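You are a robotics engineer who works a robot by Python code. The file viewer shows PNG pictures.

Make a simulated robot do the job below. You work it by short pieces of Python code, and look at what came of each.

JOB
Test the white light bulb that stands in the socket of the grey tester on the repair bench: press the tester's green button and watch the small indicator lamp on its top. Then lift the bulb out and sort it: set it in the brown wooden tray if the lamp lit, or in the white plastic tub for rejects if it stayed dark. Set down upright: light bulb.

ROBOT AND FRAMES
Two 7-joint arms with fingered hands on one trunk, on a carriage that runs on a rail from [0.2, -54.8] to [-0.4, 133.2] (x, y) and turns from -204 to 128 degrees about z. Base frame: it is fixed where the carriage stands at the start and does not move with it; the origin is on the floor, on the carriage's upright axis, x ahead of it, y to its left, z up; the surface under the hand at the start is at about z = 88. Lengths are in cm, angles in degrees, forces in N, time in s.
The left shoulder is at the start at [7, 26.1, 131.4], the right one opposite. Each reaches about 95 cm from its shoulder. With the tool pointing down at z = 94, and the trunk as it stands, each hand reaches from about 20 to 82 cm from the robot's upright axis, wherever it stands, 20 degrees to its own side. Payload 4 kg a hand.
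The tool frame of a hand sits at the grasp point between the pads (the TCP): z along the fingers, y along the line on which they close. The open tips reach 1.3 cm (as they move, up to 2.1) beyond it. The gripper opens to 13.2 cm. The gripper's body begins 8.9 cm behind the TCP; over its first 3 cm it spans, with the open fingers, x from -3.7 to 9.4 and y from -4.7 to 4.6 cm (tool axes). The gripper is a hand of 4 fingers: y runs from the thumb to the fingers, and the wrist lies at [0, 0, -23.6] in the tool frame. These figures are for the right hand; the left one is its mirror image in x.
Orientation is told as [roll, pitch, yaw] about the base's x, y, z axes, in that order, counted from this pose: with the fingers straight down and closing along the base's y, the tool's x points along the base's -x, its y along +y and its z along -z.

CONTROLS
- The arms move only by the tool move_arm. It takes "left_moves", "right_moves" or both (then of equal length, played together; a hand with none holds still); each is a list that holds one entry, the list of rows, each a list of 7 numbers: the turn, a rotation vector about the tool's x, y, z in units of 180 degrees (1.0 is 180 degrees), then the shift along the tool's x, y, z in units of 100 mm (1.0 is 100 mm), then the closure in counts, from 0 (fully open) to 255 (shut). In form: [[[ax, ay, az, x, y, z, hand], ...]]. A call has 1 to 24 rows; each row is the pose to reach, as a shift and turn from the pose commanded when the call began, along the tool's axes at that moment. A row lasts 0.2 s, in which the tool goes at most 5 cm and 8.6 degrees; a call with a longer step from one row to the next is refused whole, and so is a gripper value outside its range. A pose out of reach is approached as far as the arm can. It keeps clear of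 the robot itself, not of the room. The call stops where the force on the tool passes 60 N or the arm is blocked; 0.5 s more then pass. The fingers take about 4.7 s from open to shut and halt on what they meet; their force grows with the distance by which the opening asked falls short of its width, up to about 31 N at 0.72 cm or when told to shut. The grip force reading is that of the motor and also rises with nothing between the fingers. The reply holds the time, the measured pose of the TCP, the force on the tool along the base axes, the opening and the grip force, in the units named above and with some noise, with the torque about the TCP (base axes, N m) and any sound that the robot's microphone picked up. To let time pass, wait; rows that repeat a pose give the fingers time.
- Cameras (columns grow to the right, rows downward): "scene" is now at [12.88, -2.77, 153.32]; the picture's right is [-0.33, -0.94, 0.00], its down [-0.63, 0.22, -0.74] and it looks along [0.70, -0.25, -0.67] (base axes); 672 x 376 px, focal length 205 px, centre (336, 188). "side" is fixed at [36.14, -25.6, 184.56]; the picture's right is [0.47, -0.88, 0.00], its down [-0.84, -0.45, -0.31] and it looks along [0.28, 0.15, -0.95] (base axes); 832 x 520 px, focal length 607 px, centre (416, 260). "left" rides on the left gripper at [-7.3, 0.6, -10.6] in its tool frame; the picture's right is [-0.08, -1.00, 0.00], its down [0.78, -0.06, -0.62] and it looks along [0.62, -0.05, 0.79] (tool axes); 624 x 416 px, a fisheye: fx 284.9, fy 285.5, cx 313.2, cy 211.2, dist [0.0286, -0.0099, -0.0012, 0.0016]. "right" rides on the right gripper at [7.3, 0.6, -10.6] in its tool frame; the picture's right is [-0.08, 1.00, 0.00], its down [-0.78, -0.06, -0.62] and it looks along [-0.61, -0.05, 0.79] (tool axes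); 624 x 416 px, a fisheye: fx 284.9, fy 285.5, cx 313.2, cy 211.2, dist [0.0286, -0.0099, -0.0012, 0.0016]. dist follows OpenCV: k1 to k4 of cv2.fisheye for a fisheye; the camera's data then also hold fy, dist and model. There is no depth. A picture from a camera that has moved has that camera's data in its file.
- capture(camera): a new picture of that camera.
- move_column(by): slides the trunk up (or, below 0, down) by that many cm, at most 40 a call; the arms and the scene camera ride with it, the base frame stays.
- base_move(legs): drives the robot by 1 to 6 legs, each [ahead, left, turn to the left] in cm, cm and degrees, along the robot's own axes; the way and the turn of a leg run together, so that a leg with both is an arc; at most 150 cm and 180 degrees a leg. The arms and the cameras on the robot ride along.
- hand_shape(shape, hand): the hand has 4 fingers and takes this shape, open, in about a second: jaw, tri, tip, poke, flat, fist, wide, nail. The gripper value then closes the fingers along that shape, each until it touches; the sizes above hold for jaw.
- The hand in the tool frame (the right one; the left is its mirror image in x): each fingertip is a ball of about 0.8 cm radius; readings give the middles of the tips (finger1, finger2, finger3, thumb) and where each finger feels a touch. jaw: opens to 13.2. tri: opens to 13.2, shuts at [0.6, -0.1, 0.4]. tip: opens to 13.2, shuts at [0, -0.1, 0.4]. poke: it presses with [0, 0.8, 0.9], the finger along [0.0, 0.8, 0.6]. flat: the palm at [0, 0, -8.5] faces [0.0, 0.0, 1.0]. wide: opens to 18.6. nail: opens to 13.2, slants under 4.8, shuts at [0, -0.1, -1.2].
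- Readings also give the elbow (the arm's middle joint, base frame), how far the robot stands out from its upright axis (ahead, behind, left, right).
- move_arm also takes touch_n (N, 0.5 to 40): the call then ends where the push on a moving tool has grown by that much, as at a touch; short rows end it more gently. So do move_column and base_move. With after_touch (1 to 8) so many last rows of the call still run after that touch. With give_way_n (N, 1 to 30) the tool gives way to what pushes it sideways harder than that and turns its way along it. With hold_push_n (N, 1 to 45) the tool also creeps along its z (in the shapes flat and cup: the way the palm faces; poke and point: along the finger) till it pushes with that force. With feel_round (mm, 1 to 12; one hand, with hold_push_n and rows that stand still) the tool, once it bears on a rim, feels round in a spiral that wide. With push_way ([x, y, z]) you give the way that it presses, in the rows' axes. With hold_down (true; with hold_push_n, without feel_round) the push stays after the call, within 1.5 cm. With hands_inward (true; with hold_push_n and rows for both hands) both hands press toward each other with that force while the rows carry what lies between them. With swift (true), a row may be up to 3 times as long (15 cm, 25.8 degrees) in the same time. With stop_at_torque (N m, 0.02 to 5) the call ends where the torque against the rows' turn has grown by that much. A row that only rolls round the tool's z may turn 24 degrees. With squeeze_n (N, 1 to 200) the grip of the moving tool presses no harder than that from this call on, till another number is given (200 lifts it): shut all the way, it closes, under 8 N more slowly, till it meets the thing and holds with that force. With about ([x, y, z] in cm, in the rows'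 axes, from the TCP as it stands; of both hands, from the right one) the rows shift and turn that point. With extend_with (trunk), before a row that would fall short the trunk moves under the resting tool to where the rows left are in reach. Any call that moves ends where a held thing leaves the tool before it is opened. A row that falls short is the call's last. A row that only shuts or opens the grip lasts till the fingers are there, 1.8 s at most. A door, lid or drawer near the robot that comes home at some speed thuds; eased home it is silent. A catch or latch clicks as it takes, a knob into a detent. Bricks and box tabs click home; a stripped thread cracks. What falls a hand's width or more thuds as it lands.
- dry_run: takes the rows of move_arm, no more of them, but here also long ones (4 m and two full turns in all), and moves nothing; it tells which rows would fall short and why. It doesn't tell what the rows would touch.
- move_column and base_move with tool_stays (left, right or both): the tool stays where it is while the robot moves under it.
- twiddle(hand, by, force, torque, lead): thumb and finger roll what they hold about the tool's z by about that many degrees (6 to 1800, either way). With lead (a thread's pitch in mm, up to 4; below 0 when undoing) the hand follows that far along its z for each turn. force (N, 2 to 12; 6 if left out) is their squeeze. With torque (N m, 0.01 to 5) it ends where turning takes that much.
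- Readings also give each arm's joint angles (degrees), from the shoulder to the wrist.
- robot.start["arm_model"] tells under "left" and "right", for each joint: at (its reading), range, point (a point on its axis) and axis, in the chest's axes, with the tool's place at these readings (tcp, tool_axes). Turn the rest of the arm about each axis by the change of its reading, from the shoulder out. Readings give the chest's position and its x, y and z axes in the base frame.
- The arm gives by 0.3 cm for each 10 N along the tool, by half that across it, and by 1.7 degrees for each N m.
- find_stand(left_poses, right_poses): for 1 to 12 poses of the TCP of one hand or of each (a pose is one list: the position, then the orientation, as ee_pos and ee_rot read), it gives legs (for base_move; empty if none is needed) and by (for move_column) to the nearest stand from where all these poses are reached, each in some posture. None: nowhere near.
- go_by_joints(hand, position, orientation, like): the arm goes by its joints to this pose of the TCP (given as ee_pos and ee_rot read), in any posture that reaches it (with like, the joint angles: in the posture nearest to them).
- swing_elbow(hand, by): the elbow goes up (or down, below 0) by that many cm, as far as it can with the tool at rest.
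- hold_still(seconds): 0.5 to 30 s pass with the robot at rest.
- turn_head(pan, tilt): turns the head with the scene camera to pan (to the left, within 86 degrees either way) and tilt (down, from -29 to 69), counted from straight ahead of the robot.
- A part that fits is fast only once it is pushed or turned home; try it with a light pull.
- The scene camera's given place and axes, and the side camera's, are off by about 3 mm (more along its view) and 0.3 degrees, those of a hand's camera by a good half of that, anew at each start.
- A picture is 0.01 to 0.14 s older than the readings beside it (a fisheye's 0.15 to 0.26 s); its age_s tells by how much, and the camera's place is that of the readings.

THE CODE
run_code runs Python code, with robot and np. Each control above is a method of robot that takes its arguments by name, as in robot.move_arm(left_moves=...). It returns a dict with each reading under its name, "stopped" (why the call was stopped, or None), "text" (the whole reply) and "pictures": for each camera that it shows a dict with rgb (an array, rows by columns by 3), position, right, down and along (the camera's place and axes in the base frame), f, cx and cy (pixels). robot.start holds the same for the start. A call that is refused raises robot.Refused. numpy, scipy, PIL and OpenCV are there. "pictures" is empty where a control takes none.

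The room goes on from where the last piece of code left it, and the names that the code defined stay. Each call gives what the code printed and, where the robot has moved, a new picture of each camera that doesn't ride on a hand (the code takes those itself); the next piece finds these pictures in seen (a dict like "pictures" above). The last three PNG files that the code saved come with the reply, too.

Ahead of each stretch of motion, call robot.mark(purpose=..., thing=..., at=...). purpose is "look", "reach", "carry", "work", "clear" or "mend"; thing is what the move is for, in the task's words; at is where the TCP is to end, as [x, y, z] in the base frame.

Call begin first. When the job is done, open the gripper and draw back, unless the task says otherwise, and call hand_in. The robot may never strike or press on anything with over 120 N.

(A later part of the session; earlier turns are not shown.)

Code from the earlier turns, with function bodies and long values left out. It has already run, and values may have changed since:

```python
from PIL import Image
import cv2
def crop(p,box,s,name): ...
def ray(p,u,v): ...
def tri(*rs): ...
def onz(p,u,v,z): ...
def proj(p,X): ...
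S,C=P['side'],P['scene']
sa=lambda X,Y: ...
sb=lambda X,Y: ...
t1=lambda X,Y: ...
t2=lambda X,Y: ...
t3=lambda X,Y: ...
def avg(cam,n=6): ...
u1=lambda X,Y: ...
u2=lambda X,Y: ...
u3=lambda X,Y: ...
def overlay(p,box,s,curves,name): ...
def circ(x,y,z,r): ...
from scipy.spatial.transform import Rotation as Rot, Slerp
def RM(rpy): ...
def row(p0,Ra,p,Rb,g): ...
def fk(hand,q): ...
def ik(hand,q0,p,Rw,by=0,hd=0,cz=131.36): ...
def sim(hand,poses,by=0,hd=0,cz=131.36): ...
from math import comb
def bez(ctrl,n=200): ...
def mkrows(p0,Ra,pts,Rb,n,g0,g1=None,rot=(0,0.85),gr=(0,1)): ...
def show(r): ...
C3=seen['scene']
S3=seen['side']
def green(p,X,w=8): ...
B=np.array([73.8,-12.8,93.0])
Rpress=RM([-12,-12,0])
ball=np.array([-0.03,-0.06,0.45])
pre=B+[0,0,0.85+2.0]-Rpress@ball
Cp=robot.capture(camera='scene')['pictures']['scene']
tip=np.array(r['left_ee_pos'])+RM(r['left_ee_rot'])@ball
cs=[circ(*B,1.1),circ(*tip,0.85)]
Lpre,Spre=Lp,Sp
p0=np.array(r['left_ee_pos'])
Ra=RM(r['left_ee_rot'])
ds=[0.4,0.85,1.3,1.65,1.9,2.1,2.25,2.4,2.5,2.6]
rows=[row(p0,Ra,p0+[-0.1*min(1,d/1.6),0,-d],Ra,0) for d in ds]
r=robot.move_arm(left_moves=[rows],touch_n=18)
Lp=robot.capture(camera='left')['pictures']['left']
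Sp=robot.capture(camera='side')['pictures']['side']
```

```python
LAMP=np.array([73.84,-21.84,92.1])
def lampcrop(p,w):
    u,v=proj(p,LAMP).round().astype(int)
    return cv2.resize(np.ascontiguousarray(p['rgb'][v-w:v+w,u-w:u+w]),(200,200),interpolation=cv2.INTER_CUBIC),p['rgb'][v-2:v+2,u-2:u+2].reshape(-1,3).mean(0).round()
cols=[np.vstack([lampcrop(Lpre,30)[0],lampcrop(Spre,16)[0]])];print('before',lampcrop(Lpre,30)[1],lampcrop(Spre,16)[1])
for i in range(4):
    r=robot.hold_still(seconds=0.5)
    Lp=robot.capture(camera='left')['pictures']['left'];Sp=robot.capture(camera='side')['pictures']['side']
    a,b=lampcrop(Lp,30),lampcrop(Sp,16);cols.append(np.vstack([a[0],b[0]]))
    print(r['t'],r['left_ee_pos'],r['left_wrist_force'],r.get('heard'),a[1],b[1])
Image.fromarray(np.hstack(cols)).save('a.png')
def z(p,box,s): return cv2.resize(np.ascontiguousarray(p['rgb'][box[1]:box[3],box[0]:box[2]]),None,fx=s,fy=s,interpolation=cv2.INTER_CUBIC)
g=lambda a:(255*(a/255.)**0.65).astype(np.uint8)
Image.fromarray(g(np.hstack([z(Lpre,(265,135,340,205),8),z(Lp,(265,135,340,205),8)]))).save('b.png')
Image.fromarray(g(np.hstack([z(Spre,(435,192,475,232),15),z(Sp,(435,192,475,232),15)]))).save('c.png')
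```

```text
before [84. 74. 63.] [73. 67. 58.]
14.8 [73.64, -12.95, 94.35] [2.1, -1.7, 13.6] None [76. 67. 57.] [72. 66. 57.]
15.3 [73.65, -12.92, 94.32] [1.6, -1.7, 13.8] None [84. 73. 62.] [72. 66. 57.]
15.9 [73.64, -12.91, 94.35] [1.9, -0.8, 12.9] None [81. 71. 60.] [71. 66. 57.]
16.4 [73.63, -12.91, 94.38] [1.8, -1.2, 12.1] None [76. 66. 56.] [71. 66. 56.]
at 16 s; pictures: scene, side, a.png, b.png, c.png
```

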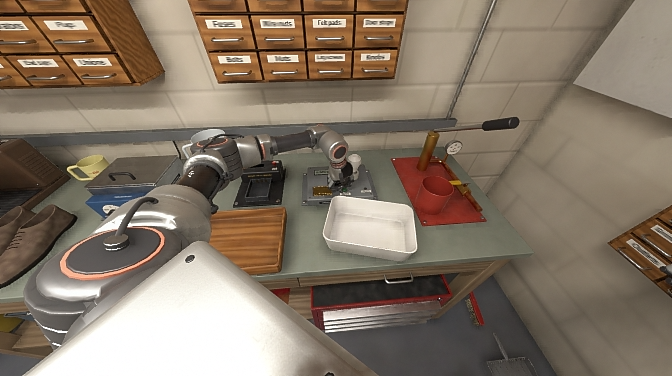

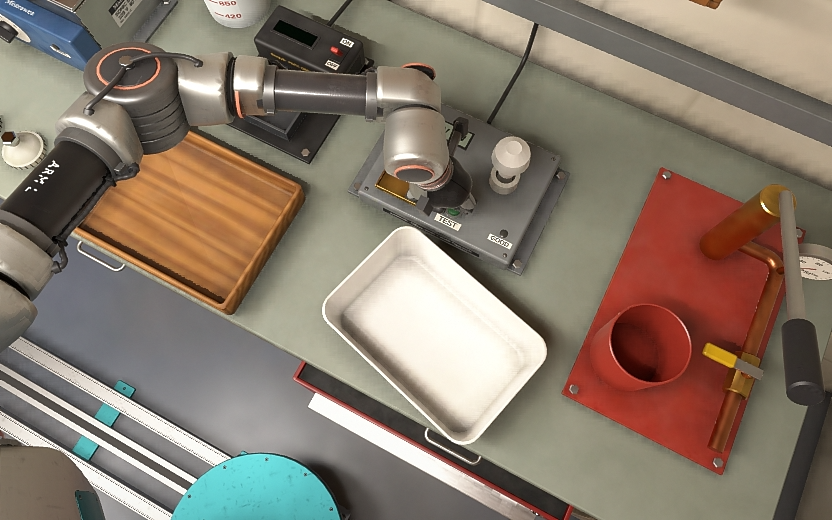

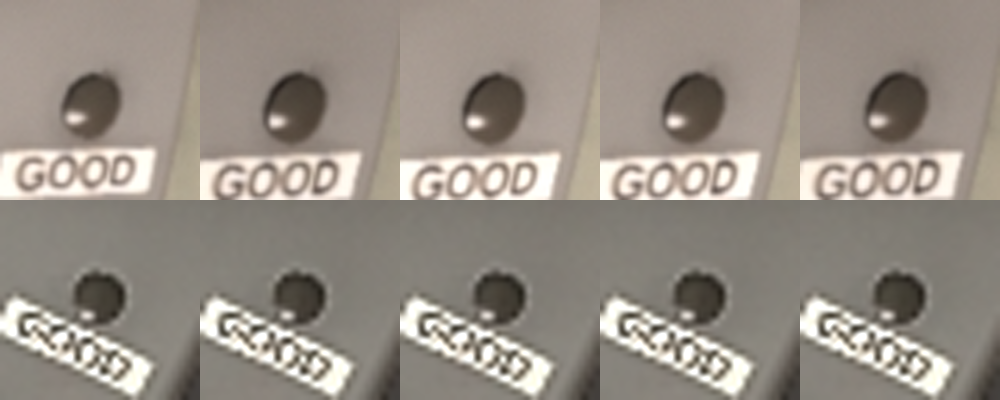

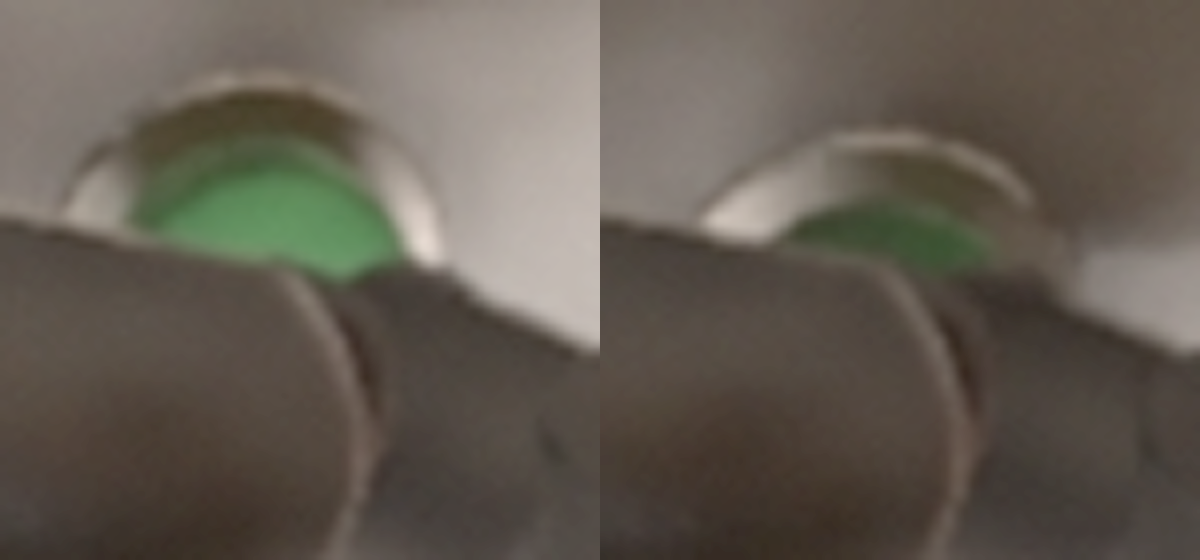

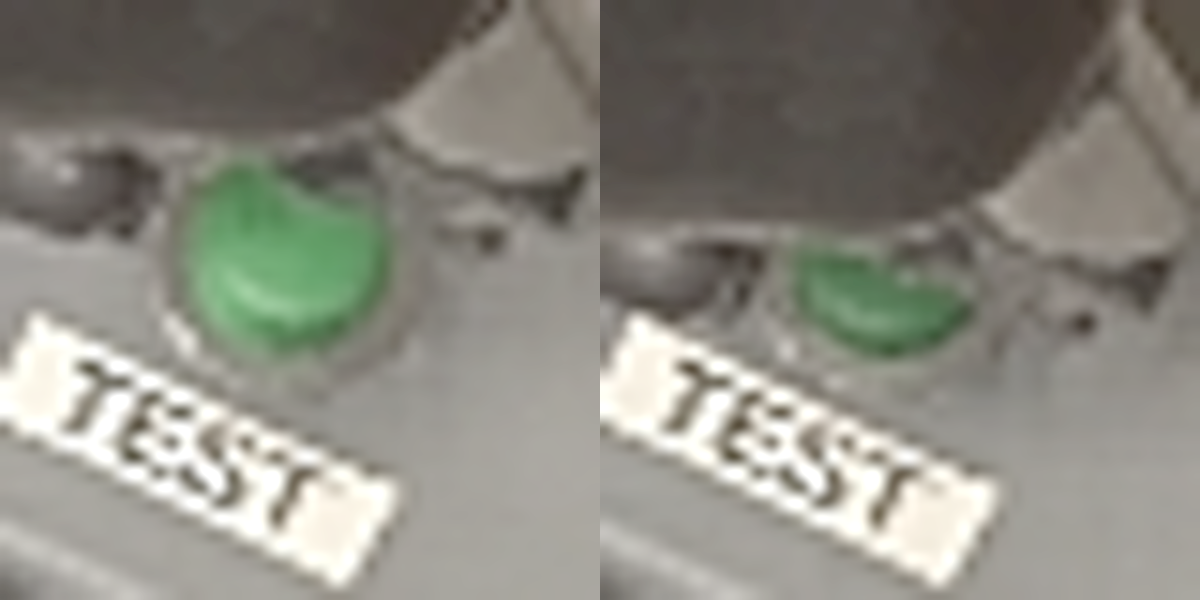

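```python
pc=p0+[-0.1,0,-2.6]
Rg=RM([0,-8,-20]);over=np.array([81.0,-17.35,108.0])
rows,ps=mkrows(pc,Ra,bez([pc,pc+[0,0,10],[74.5,-13.2,109.5],over]),Rg,10,0,rot=(0.25,1.0))
d=robot.dry_run(left_moves=[rows]);print(d['text']);print(ps.round(1))
if 'every row' in d['text']:
    robot.mark(purpose='reach',thing='white light bulb',at=over.tolist())
    r=robot.move_arm(left_moves=[rows]);show(r)
    Sp=robot.capture(camera='side')['pictures']['side'];print('lamp',lampcrop(Sp,16)[1])
    r=robot.hand_shape(shape='jaw',hand='left');show(r)
    Lp=robot.capture(camera='left')['pictures']['left']
    bx,by=82.25,-17.8
    prof=[(103.6,1.2),(102.2,2.7),(100.1,3.0),(94.8,2.35),(92,2.35)]
    overlay(Lp,(0,0,624,416),2,[circ(bx,by,z_,r_) for z_,r_ in prof],'a.png')
    overlay(Lpre,(312,0,624,150),4,[circ(bx,by,z_,r_) for z_,r_ in prof],'b.png')
    crop(Sp,(380,120,560,270),6,'c.png')
```

```text
every row is in reach
left fingertips at the last pose, as now bent (base frame): [[83.0, -17.1, 111.7], [80.9, -16.4, 111.4], [78.7, -15.6, 111.1], [81.0, -17.6, 107.8]]
[[ 73.7 -12.6  94.1]
 [ 73.7 -12.6  95.5]
 [ 73.7 -12.7  97.7]
 [ 73.9 -12.8 100.6]
 [ 74.4 -13.1 103.6]
 [ 75.6 -13.9 106.4]
 [ 77.5 -15.1 108. ]
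 [ 79.4 -16.3 108.2]
 [ 80.6 -17.1 108.1]
 [ 81.  -17.4 108. ]]
stopped None
t: 18.8
left_ee_pos: [80.9, -17.46, 108.1]
left_ee_rot: [0.0, -8.3, -19.9]
left_wrist_force: [0.6, -1.7, -1.1]
left_moment: [0.05, -0.01, -0.06]
left_opening: 0.0
left_finger_force: 0.1
left_shape: poke
left_fingertips: [[-2.27, 1.15, -3.41], [-0.04, 1.09, -3.31], [2.34, 1.06, -3.37], [0.01, 0.01, 0.34]]
left_joint angles: [85.5, 31.9, -75.8, 43.5, -105.1, 88.1, -62.3]
left_elbow: [58.2, 10.31, 129.43]
left joints allow a turn about the tool's z of: [110.0, -230.0]
chest position: [-0.07, 0.18, 131.3]
lamp [70. 65. 56.]
stopped None
t: 19.7
left_ee_pos: [80.91, -17.46, 108.06]
left_ee_rot: [0.1, -8.3, -19.8]
left_wrist_force: [0.2, -0.3, -0.2]
left_moment: [0.01, -0.01, -0.02]
left_opening: 12.96
left_finger_force: 0.1
left_shape: jaw
left_fingertips: [[-2.35, 6.92, 0.56], [-0.03, 7.03, 0.59], [2.36, 6.94, 0.68], [-0.09, -7.09, 0.63]]
left_joint angles: [85.5, 32.0, -75.8, 43.7, -105.1, 88.0, -62.2]
left_elbow: [58.2, 10.31, 129.43]
chest position: [-0.07, 0.16, 131.3]
at 20 s; pictures: scene, side, a.png, b.png, c.png
```

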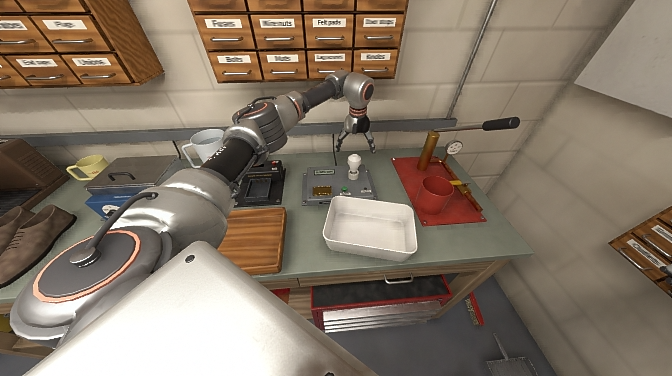

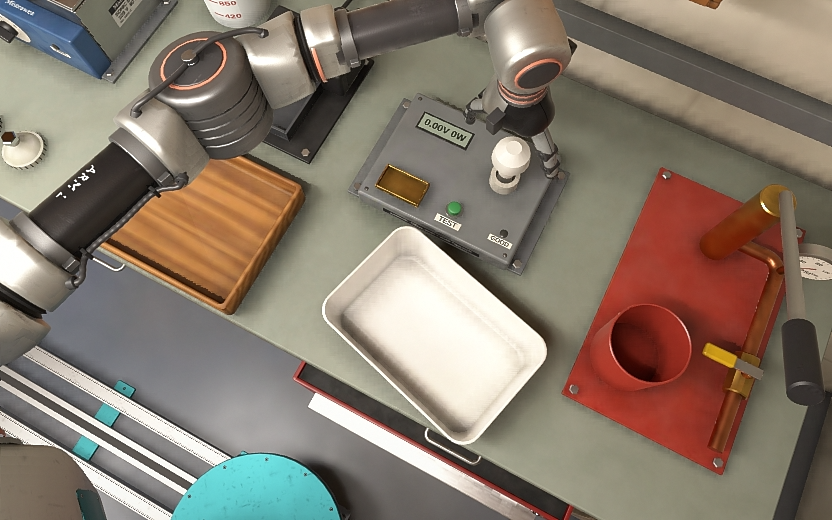

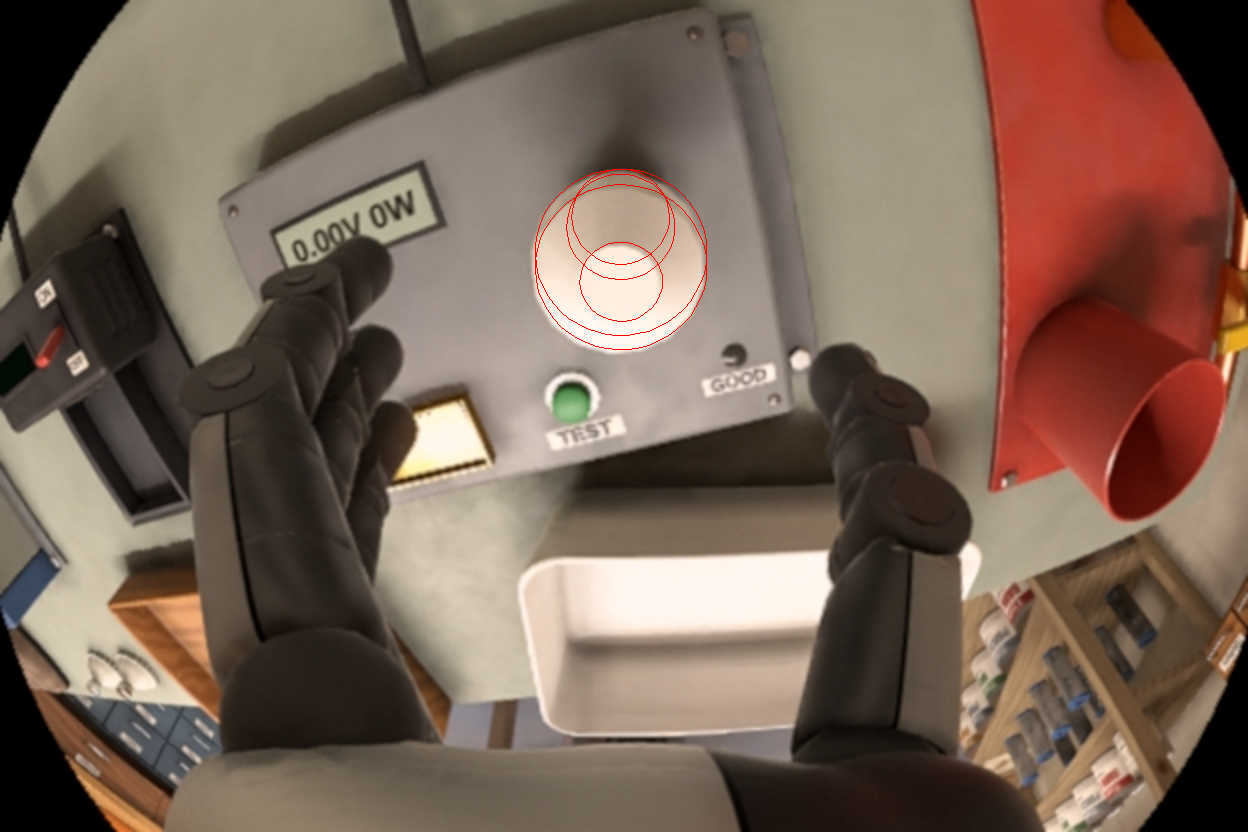

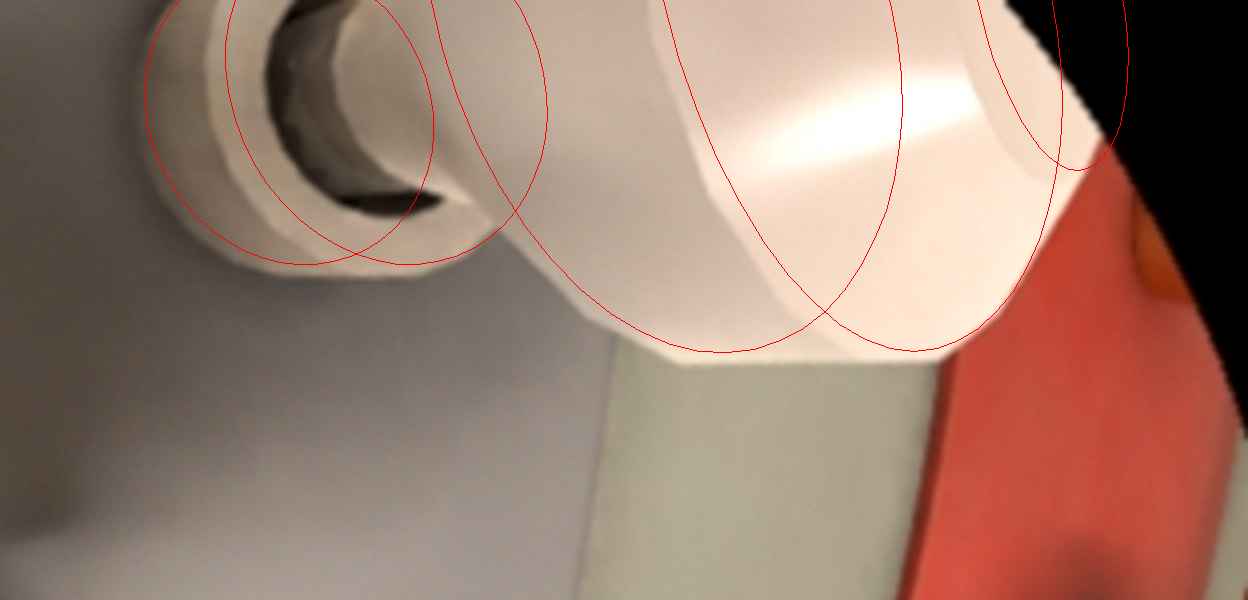

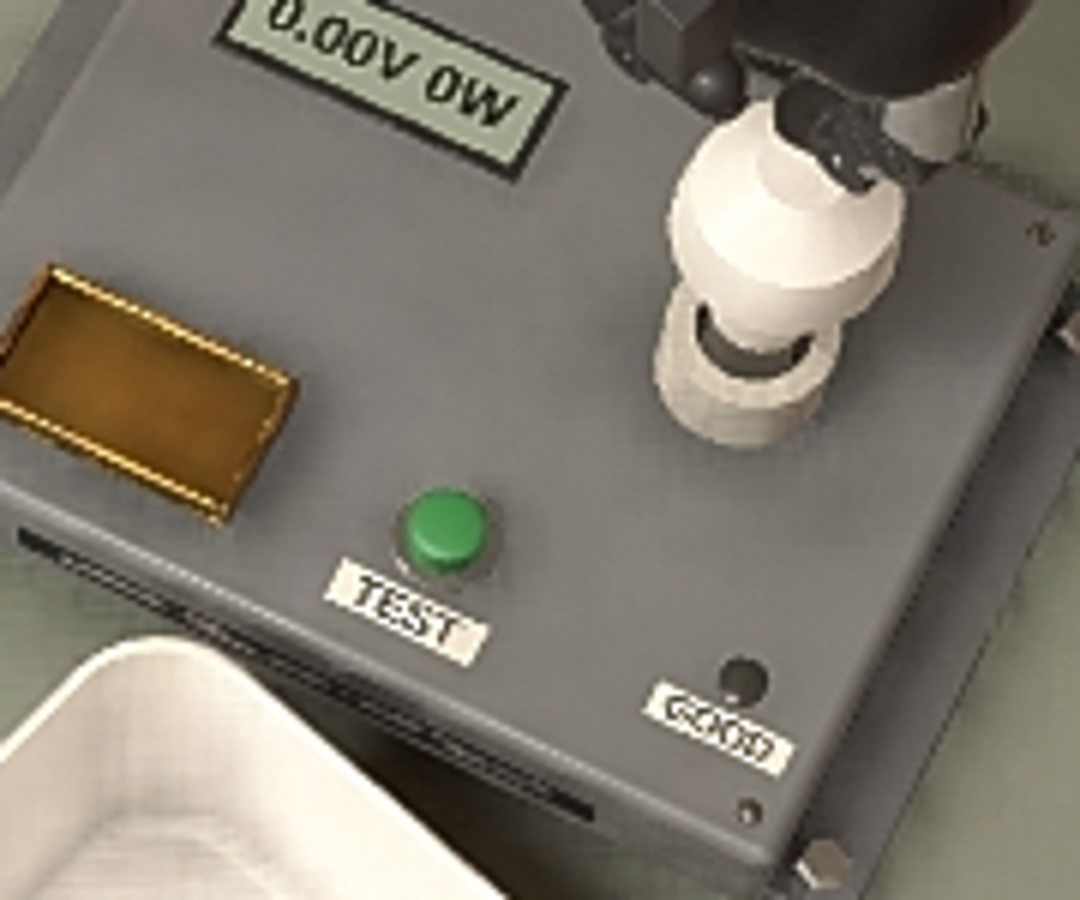

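```python
bx,by=82.2,-17.72
pg=np.array([bx,by,100.9])-Rg@np.array([0,-0.1,0.7])
rows,ps=mkrows(over,Rg,bez([over,pg+[0,0,3],pg]),Rg,9,0,95)
robot.mark(purpose='reach',thing='white light bulb',at=pg.round(1).tolist())
r=robot.move_arm(left_moves=[rows],squeeze_n=9);show(r)
def tips(r): return np.array(r['left_ee_pos'])+np.array(r['left_fingertips'])@RM(r['left_ee_rot']).T
T=tips(r);print(pg,T.round(2),np.hypot(T[:,0]-bx,T[:,1]-by))
Lp=robot.capture(camera='left')['pictures']['left']
overlay(Lp,(0,0,624,416),2,[circ(bx,by,z_,r_) for z_,r_ in prof],'a.png')
Cp=robot.capture(camera='scene')['pictures']['scene'];crop(Cp,(315,120,395,200),11,'b.png')
```

```text
stopped None
t: 22.0
left_ee_pos: [82.15, -17.69, 101.94]
left_ee_rot: [0.1, -8.3, -19.8]
left_wrist_force: [0.3, 0.2, 0.0]
left_moment: [0.01, 0.01, -0.04]
left_opening: 8.74
left_finger_force: 2.8
left_shape: jaw
left_fingertips: [[-2.33, 5.06, 0.54], [-0.02, 4.98, 0.54], [2.35, 5.09, 0.48], [-0.06, -5.31, 0.4]]
left_joint angles: [80.8, 29.4, -76.2, 37.3, -105.7, 81.7, -65.5]
left_elbow: [57.48, 8.82, 126.88]
left joints allow a turn about the tool's z of: [100.0, -240.0]
chest position: [-0.07, 0.16, 131.3]
[ 82.14265606 -17.59271074 101.59318765] [[ 86.11 -13.74 101.75]
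 [ 83.93 -13.04 101.42]
 [ 81.75 -12.14 101.13]
 [ 80.46 -22.73 101.54]] [5.57973051 4.99237896 5.60258152 5.29835825]
at 22 s; pictures: scene, side, a.png, b.png
```

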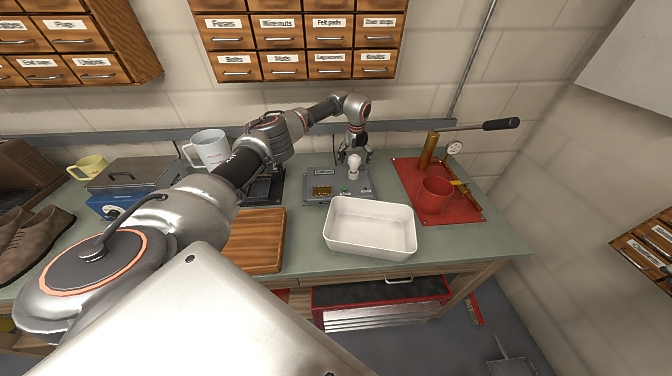

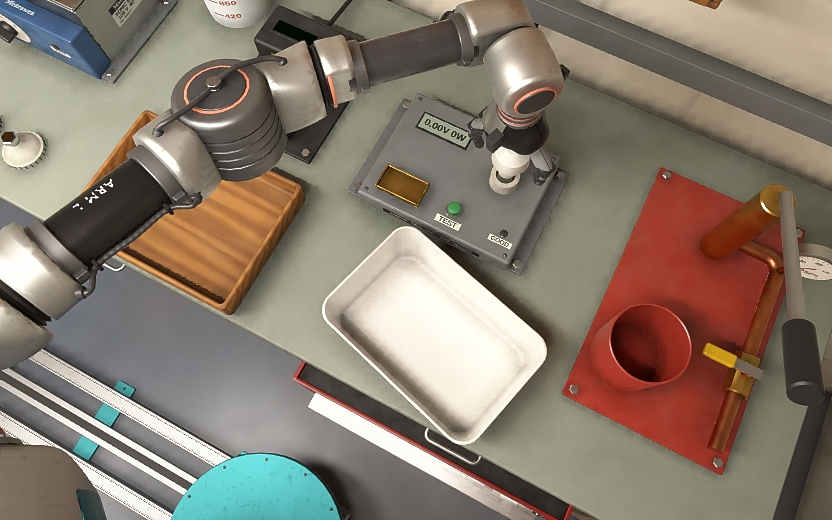

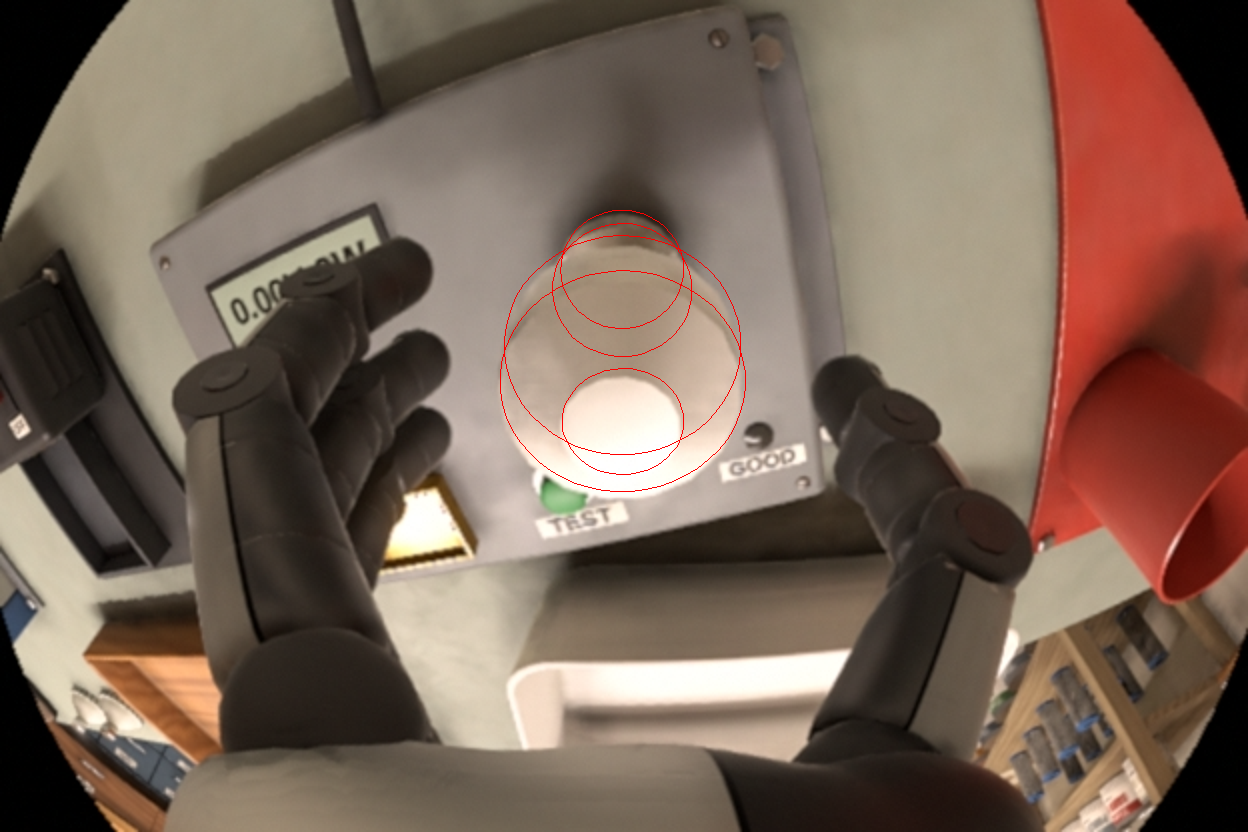

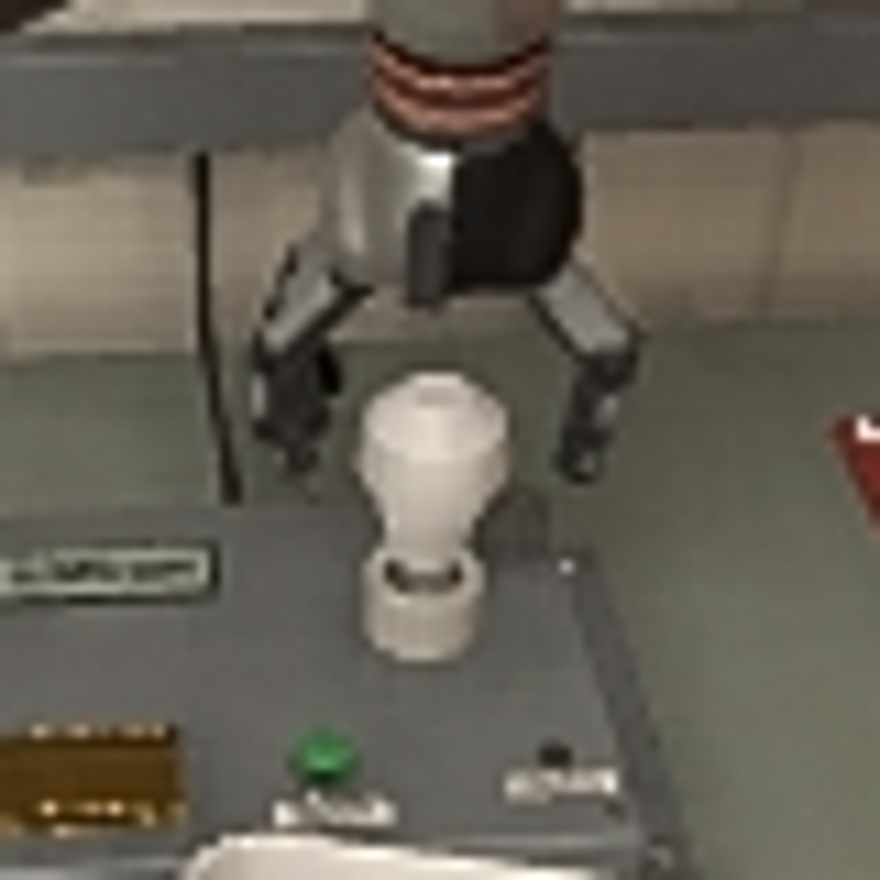

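```python
dl=np.array([-0.05,0.15,-0.7]);pg2=pg+dl
rows=[row(pg,Rg,pg+dl*0.6,Rg,104),row(pg,Rg,pg2,Rg,114),row(pg,Rg,pg2,Rg,255)]
robot.mark(purpose='reach',thing='white light bulb',at=pg2.round(1).tolist())
r=robot.move_arm(left_moves=[rows],squeeze_n=9);show(r)
T=tips(r);print(T.round(2),np.hypot(T[:,0]-bx,T[:,1]-by))
Lp=robot.capture(camera='left')['pictures']['left']
overlay(Lp,(0,0,624,416),2,[circ(bx,by,z_,r_) for z_,r_ in prof],'a.png')
Cp=robot.capture(camera='scene')['pictures']['scene'];crop(Cp,(315,120,395,200),11,'b.png')
```

```text
stopped None
t: 25.4
left_ee_pos: [81.97, -17.65, 101.09]
left_ee_rot: [0.1, -8.3, -19.8]
left_wrist_force: [-0.1, -0.3, 0.2]
left_moment: [0.01, 0.03, 0.01]
left_opening: 4.89
left_finger_force: 8.7
left_shape: jaw
left_fingertips: [[-2.28, 2.4, 0.54], [0.01, 3.32, 0.48], [2.25, 2.76, 0.53], [-0.03, -3.96, 0.31]]
left_touch: [[-1.86, 1.95, 0.5], [0.04, 2.75, 0.62], [2.01, 2.15, 0.62], [-0.19, -3.16, 0.37]]
left_joint angles: [80.2, 29.6, -76.2, 37.7, -105.7, 81.2, -65.3]
left_elbow: [57.72, 9.08, 126.39]
left joints allow a turn about the tool's z of: [100.0, -240.0]
chest position: [-0.07, 0.16, 131.3]
[[ 84.98 -16.18 100.89]
 [ 83.15 -14.55 100.62]
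 [ 80.88 -14.32 100.25]
 [ 80.7  -21.4  100.78]] [3.17630637 3.31376191 3.64306331 3.9749138 ]
at 25 s; pictures: scene, side, a.png, b.png
```

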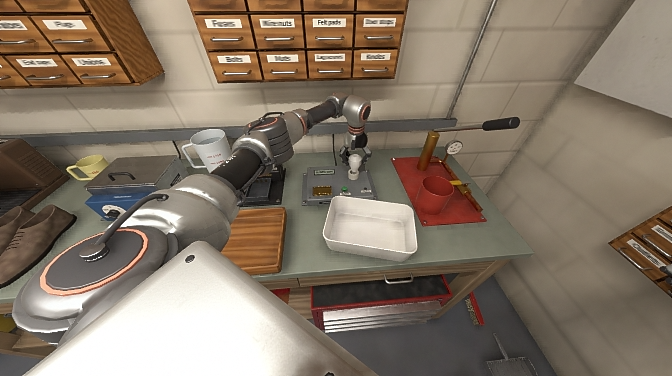

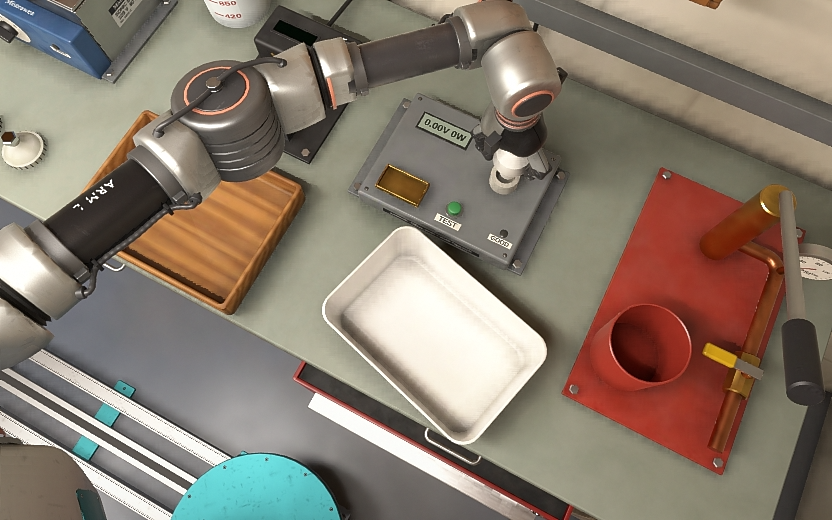

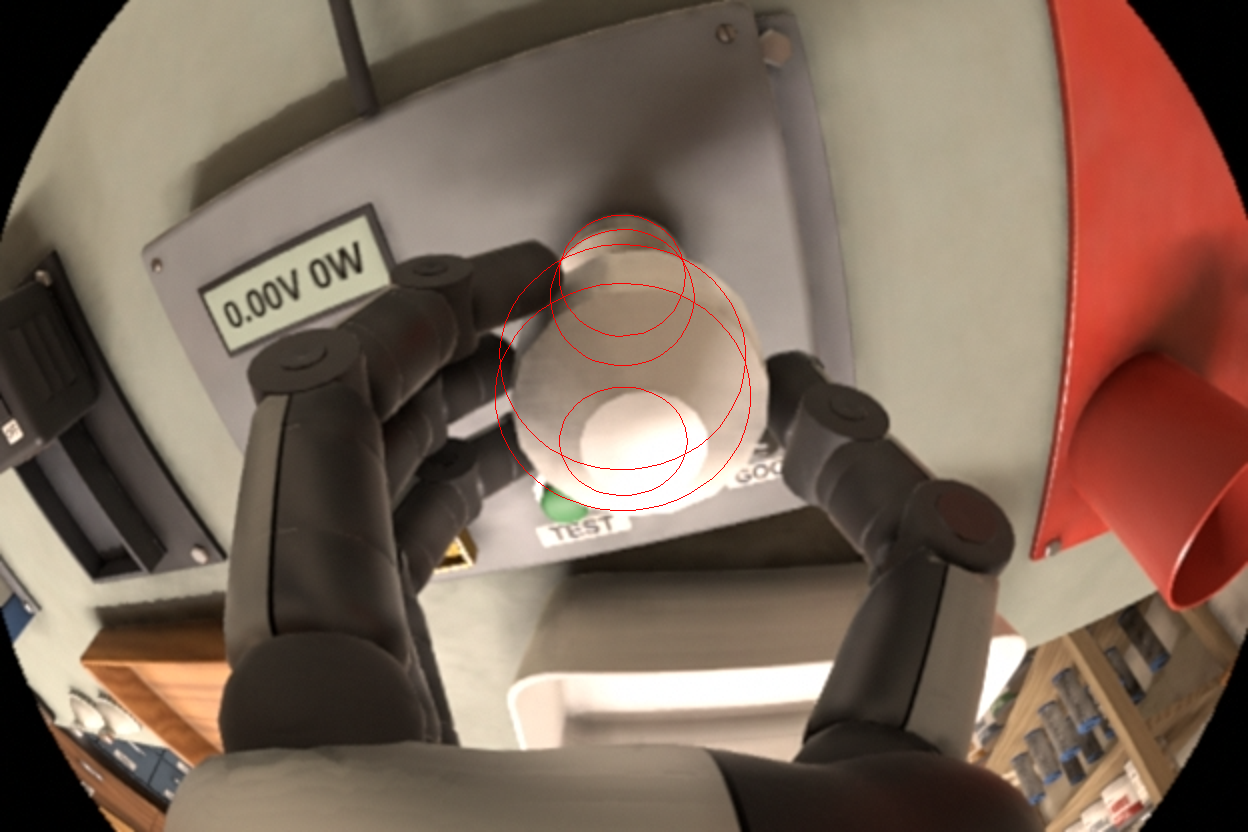

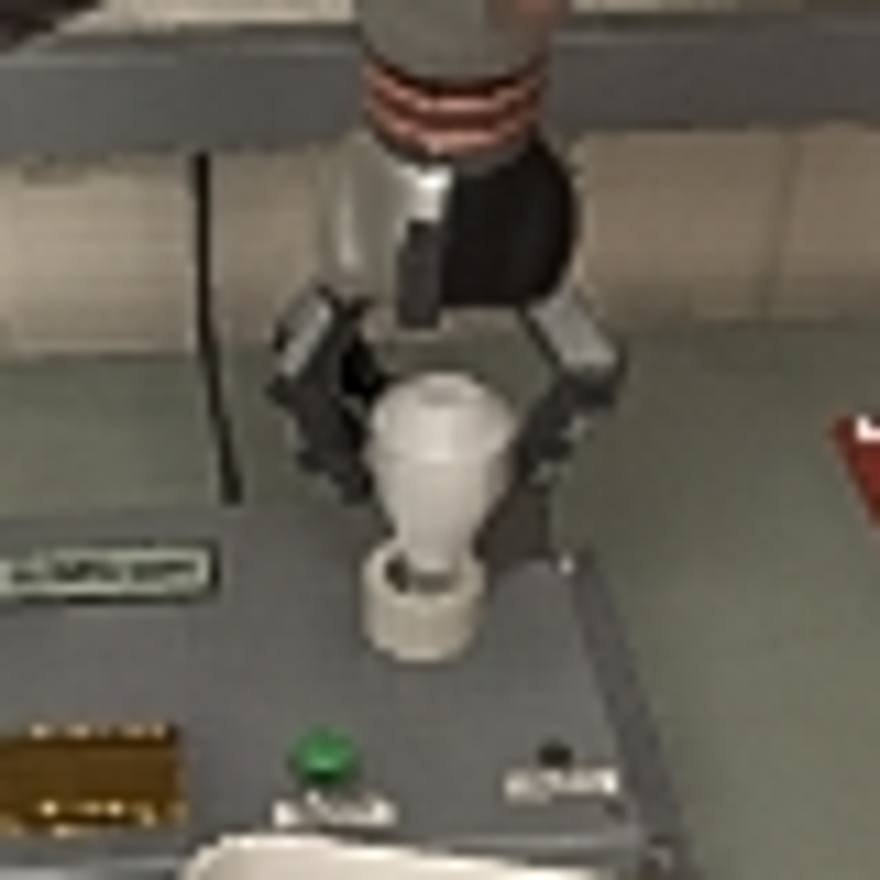

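```python
pl=pg2+[-0.8,0,7.5]
rows,ps=mkrows(pg2,Rg,bez([pg2,pg2+[0,0,4],pg2+[0,0,5.5],pg2+[0,0,6.5],pl]),Rg,10,255)
robot.mark(purpose='carry',thing='white light bulb',at=pl.round(1).tolist())
r=robot.move_arm(left_moves=[rows]);show(r)
Lp=avg('left',2);Cp=avg('scene',3);Sp=avg('side',3)
crop(Lp,(0,0,624,416),2,'a.png');crop(Cp,(325,125,385,190),15,'b.png');crop(Sp,(470,95,570,205),9,'c.png')
```

```text
stopped None
t: 27.7
left_ee_pos: [81.21, -17.57, 108.51]
left_ee_rot: [0.2, -8.3, -19.9]
left_wrist_force: [0.5, -0.3, 0.7]
left_moment: [-0.01, 0.01, 0.05]
left_opening: 4.88
left_finger_force: 8.6
left_shape: jaw
left_fingertips: [[-2.36, 2.32, 0.46], [0.01, 3.32, 0.48], [2.3, 2.67, 0.57], [-0.03, -3.96, 0.31]]
left_touch: [[-1.89, 1.91, 0.58], [0.09, 2.68, 0.53], [2.0, 2.05, 0.59], [-0.09, -3.21, 0.41]]
left_joint angles: [86.0, 31.6, -76.1, 42.8, -104.9, 88.1, -62.6]
left_elbow: [58.43, 10.04, 129.75]
left joints allow a turn about the tool's z of: [110.0, -230.0]
chest position: [-0.07, 0.15, 131.3]
at 28 s; pictures: scene, side, a.png, b.png, c.png
```

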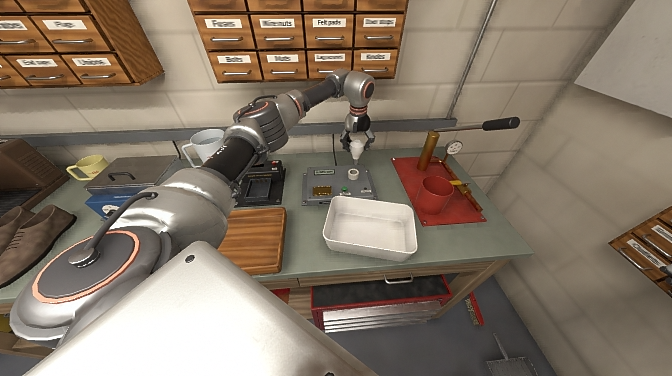

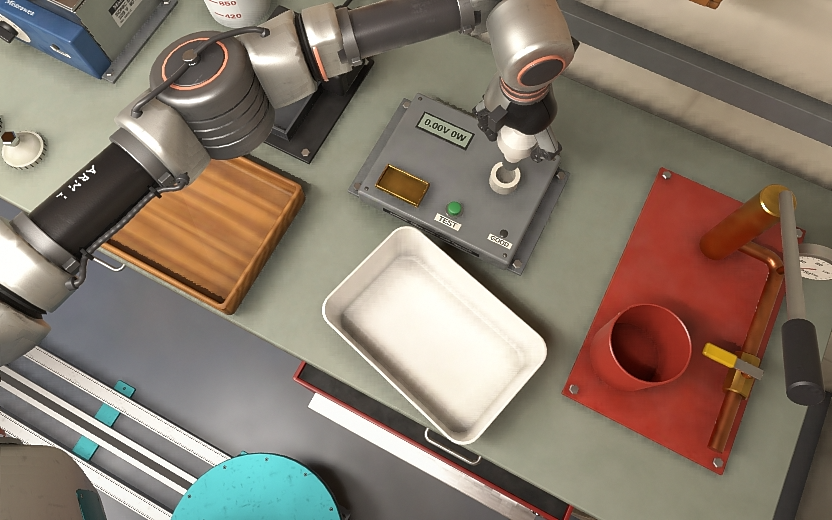

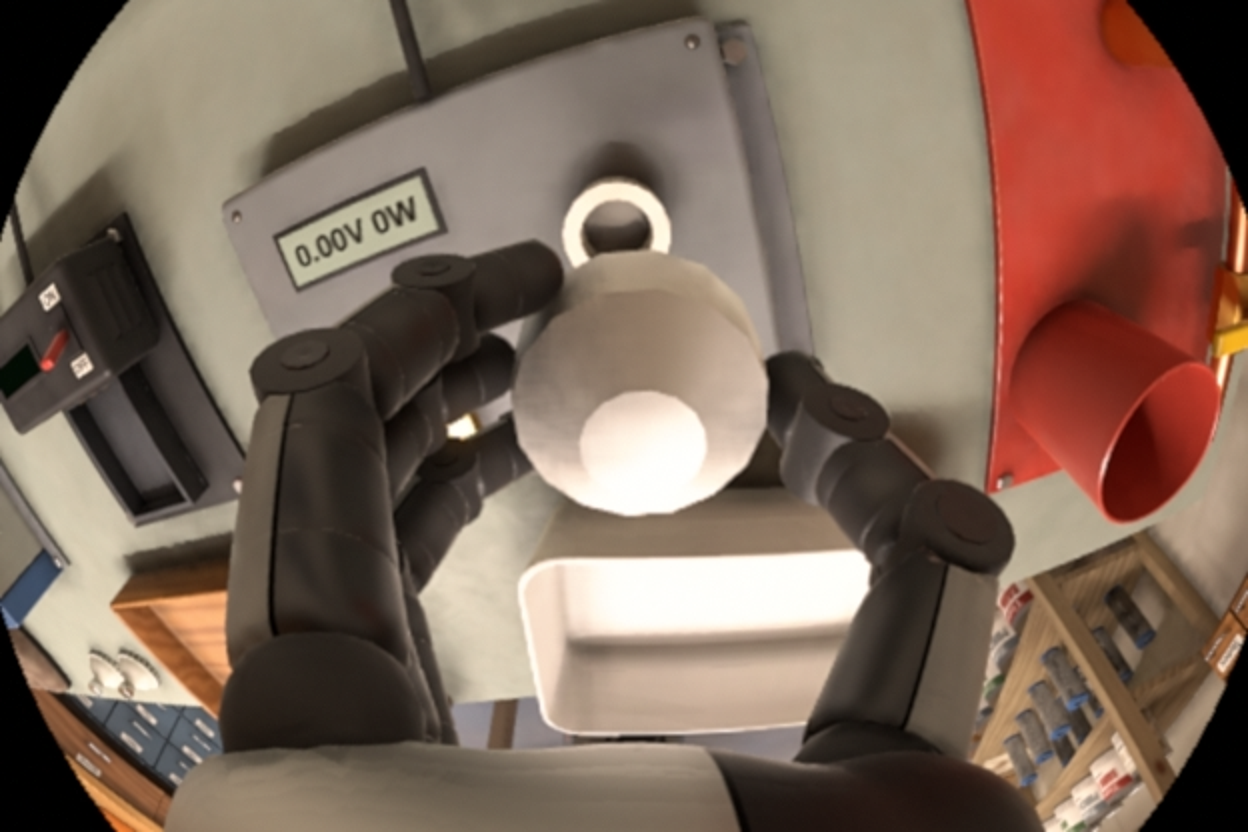

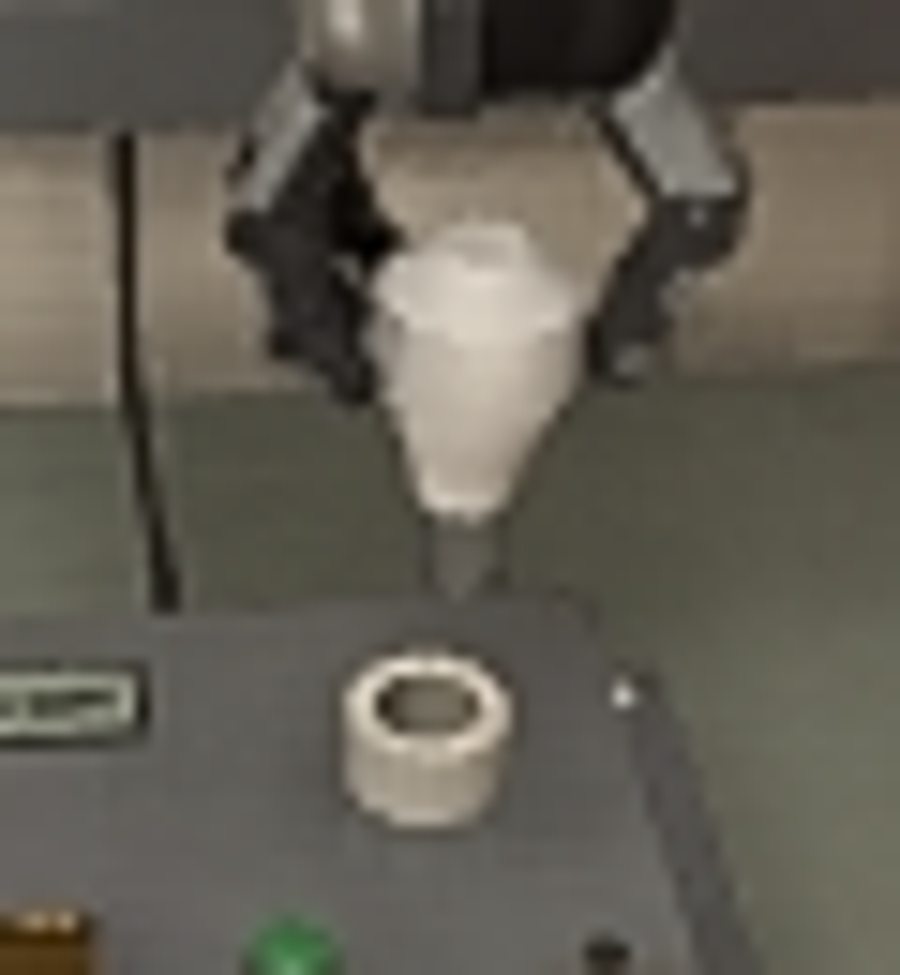

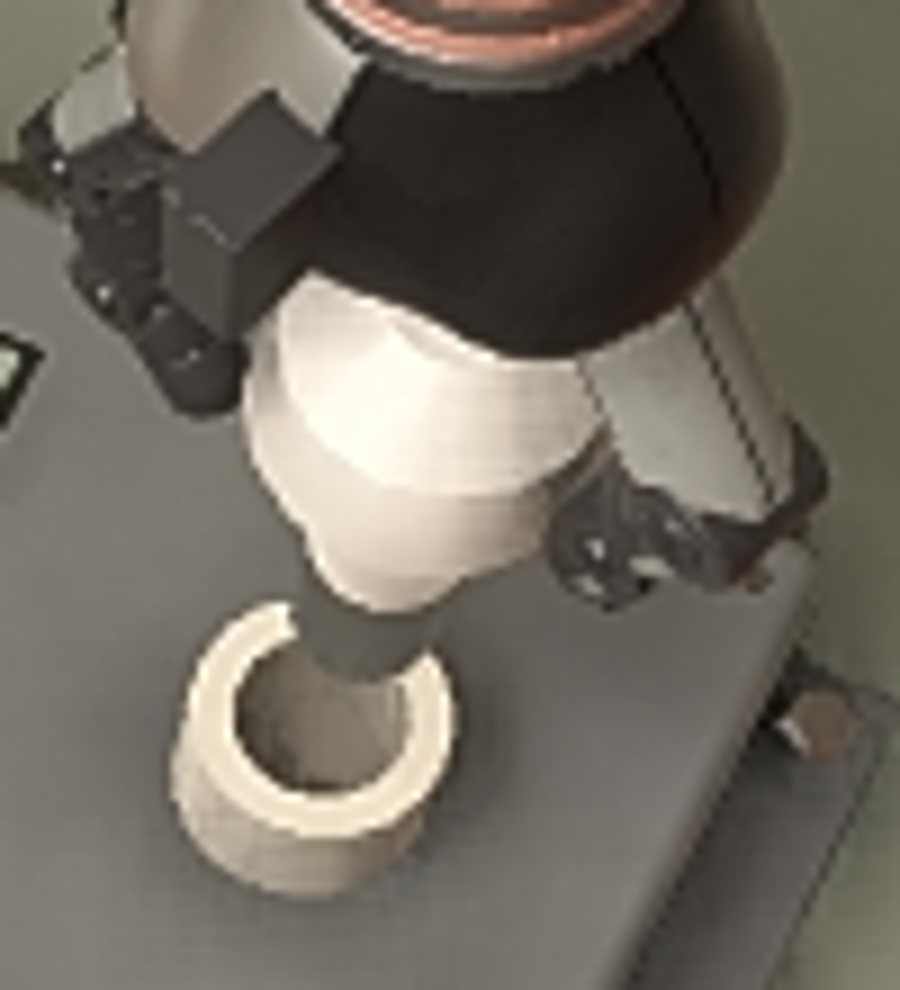

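```python
pt=np.array([54.3,-18.8,101.0])
rows,ps=mkrows(pl,Rg,bez([pl,[74,-17.7,111.5],[54.3,-18.8,112.5],[54.3,-18.8,109],pt]),Rg,18,255)
d=robot.dry_run(left_moves=[rows]);print(d['text']);print(ps.round(1))
assert all(p[2]>108 for p in ps if p[0]>59.5)
if 'every row' in d['text']:
    robot.mark(purpose='carry',thing='white light bulb',at=[54.3,-18.8,97.2])
    r=robot.move_arm(left_moves=[rows]);show(r)
    Lp=avg('left',2);Cp=avg('scene',4);Sp=avg('side',4)
    c=np.array(r['left_ee_pos'])-[0,0,3]
    u,v=proj(Cp,c).round().astype(int);boxC=(u-25,v-25,u+25,v+25)
    u,v=proj(Sp,c).round().astype(int);boxS=(u-50,v-50,u+50,v+50);print(boxC,boxS)
    crop(Lp,(0,0,624,416),2,'a.png');crop(Cp,boxC,20,'b.png');crop(Sp,boxS,9,'c.png')
```

```text
every row is in reach
left fingertips at the last pose, as now bent (base frame): [[57.2, -17.6, 100.9], [55.4, -15.9, 100.6], [53.1, -15.8, 100.3], [52.9, -22.7, 100.8]]
[[ 81.1 -17.5 108.5]
 [ 80.3 -17.5 108.8]
 [ 79.2 -17.5 109.1]
 [ 77.5 -17.6 109.6]
 [ 75.5 -17.7 110. ]
 [ 73.1 -17.8 110.3]
 [ 70.5 -17.9 110.6]
 [ 67.6 -18.1 110.8]
 [ 64.7 -18.2 110.8]
 [ 61.8 -18.4 110.5]
 [ 59.  -18.5 109.9]
 [ 56.6 -18.7 108.7]
 [ 55.1 -18.8 106.9]
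 [ 54.5 -18.8 104.9]
 [ 54.3 -18.8 103.3]
 [ 54.3 -18.8 102. ]
 [ 54.3 -18.8 101.3]
 [ 54.3 -18.8 101. ]]
stopped None
t: 31.6
left_ee_pos: [54.22, -18.98, 100.94]
left_ee_rot: [0.2, -7.8, -20.3]
left_wrist_force: [0.0, 0.0, -0.4]
left_moment: [-0.01, 0.04, 0.0]
left_opening: 4.88
left_finger_force: 8.6
left_shape: jaw
left_fingertips: [[-2.36, 2.32, 0.46], [0.01, 3.32, 0.48], [2.3, 2.67, 0.57], [-0.03, -3.96, 0.31]]
left_touch: [[-1.91, 1.96, 0.58], [0.06, 2.62, 0.65], [2.01, 2.1, 0.59], [-0.06, -3.18, 0.44]]
left_joint angles: [75.9, 38.1, -80.0, 98.4, -108.5, 90.9, -14.4]
left_elbow: [57.75, 14.92, 124.55]
left joints allow a turn about the tool's z of: [160.0, -200.0]
chest position: [-0.07, 0.15, 131.3]
(np.int64(345), np.int64(192), np.int64(395), np.int64(242)) (np.int64(384), np.int64(272), np.int64(484), np.int64(372))
at 32 s; pictures: scene, side, a.png, b.png, c.png
```

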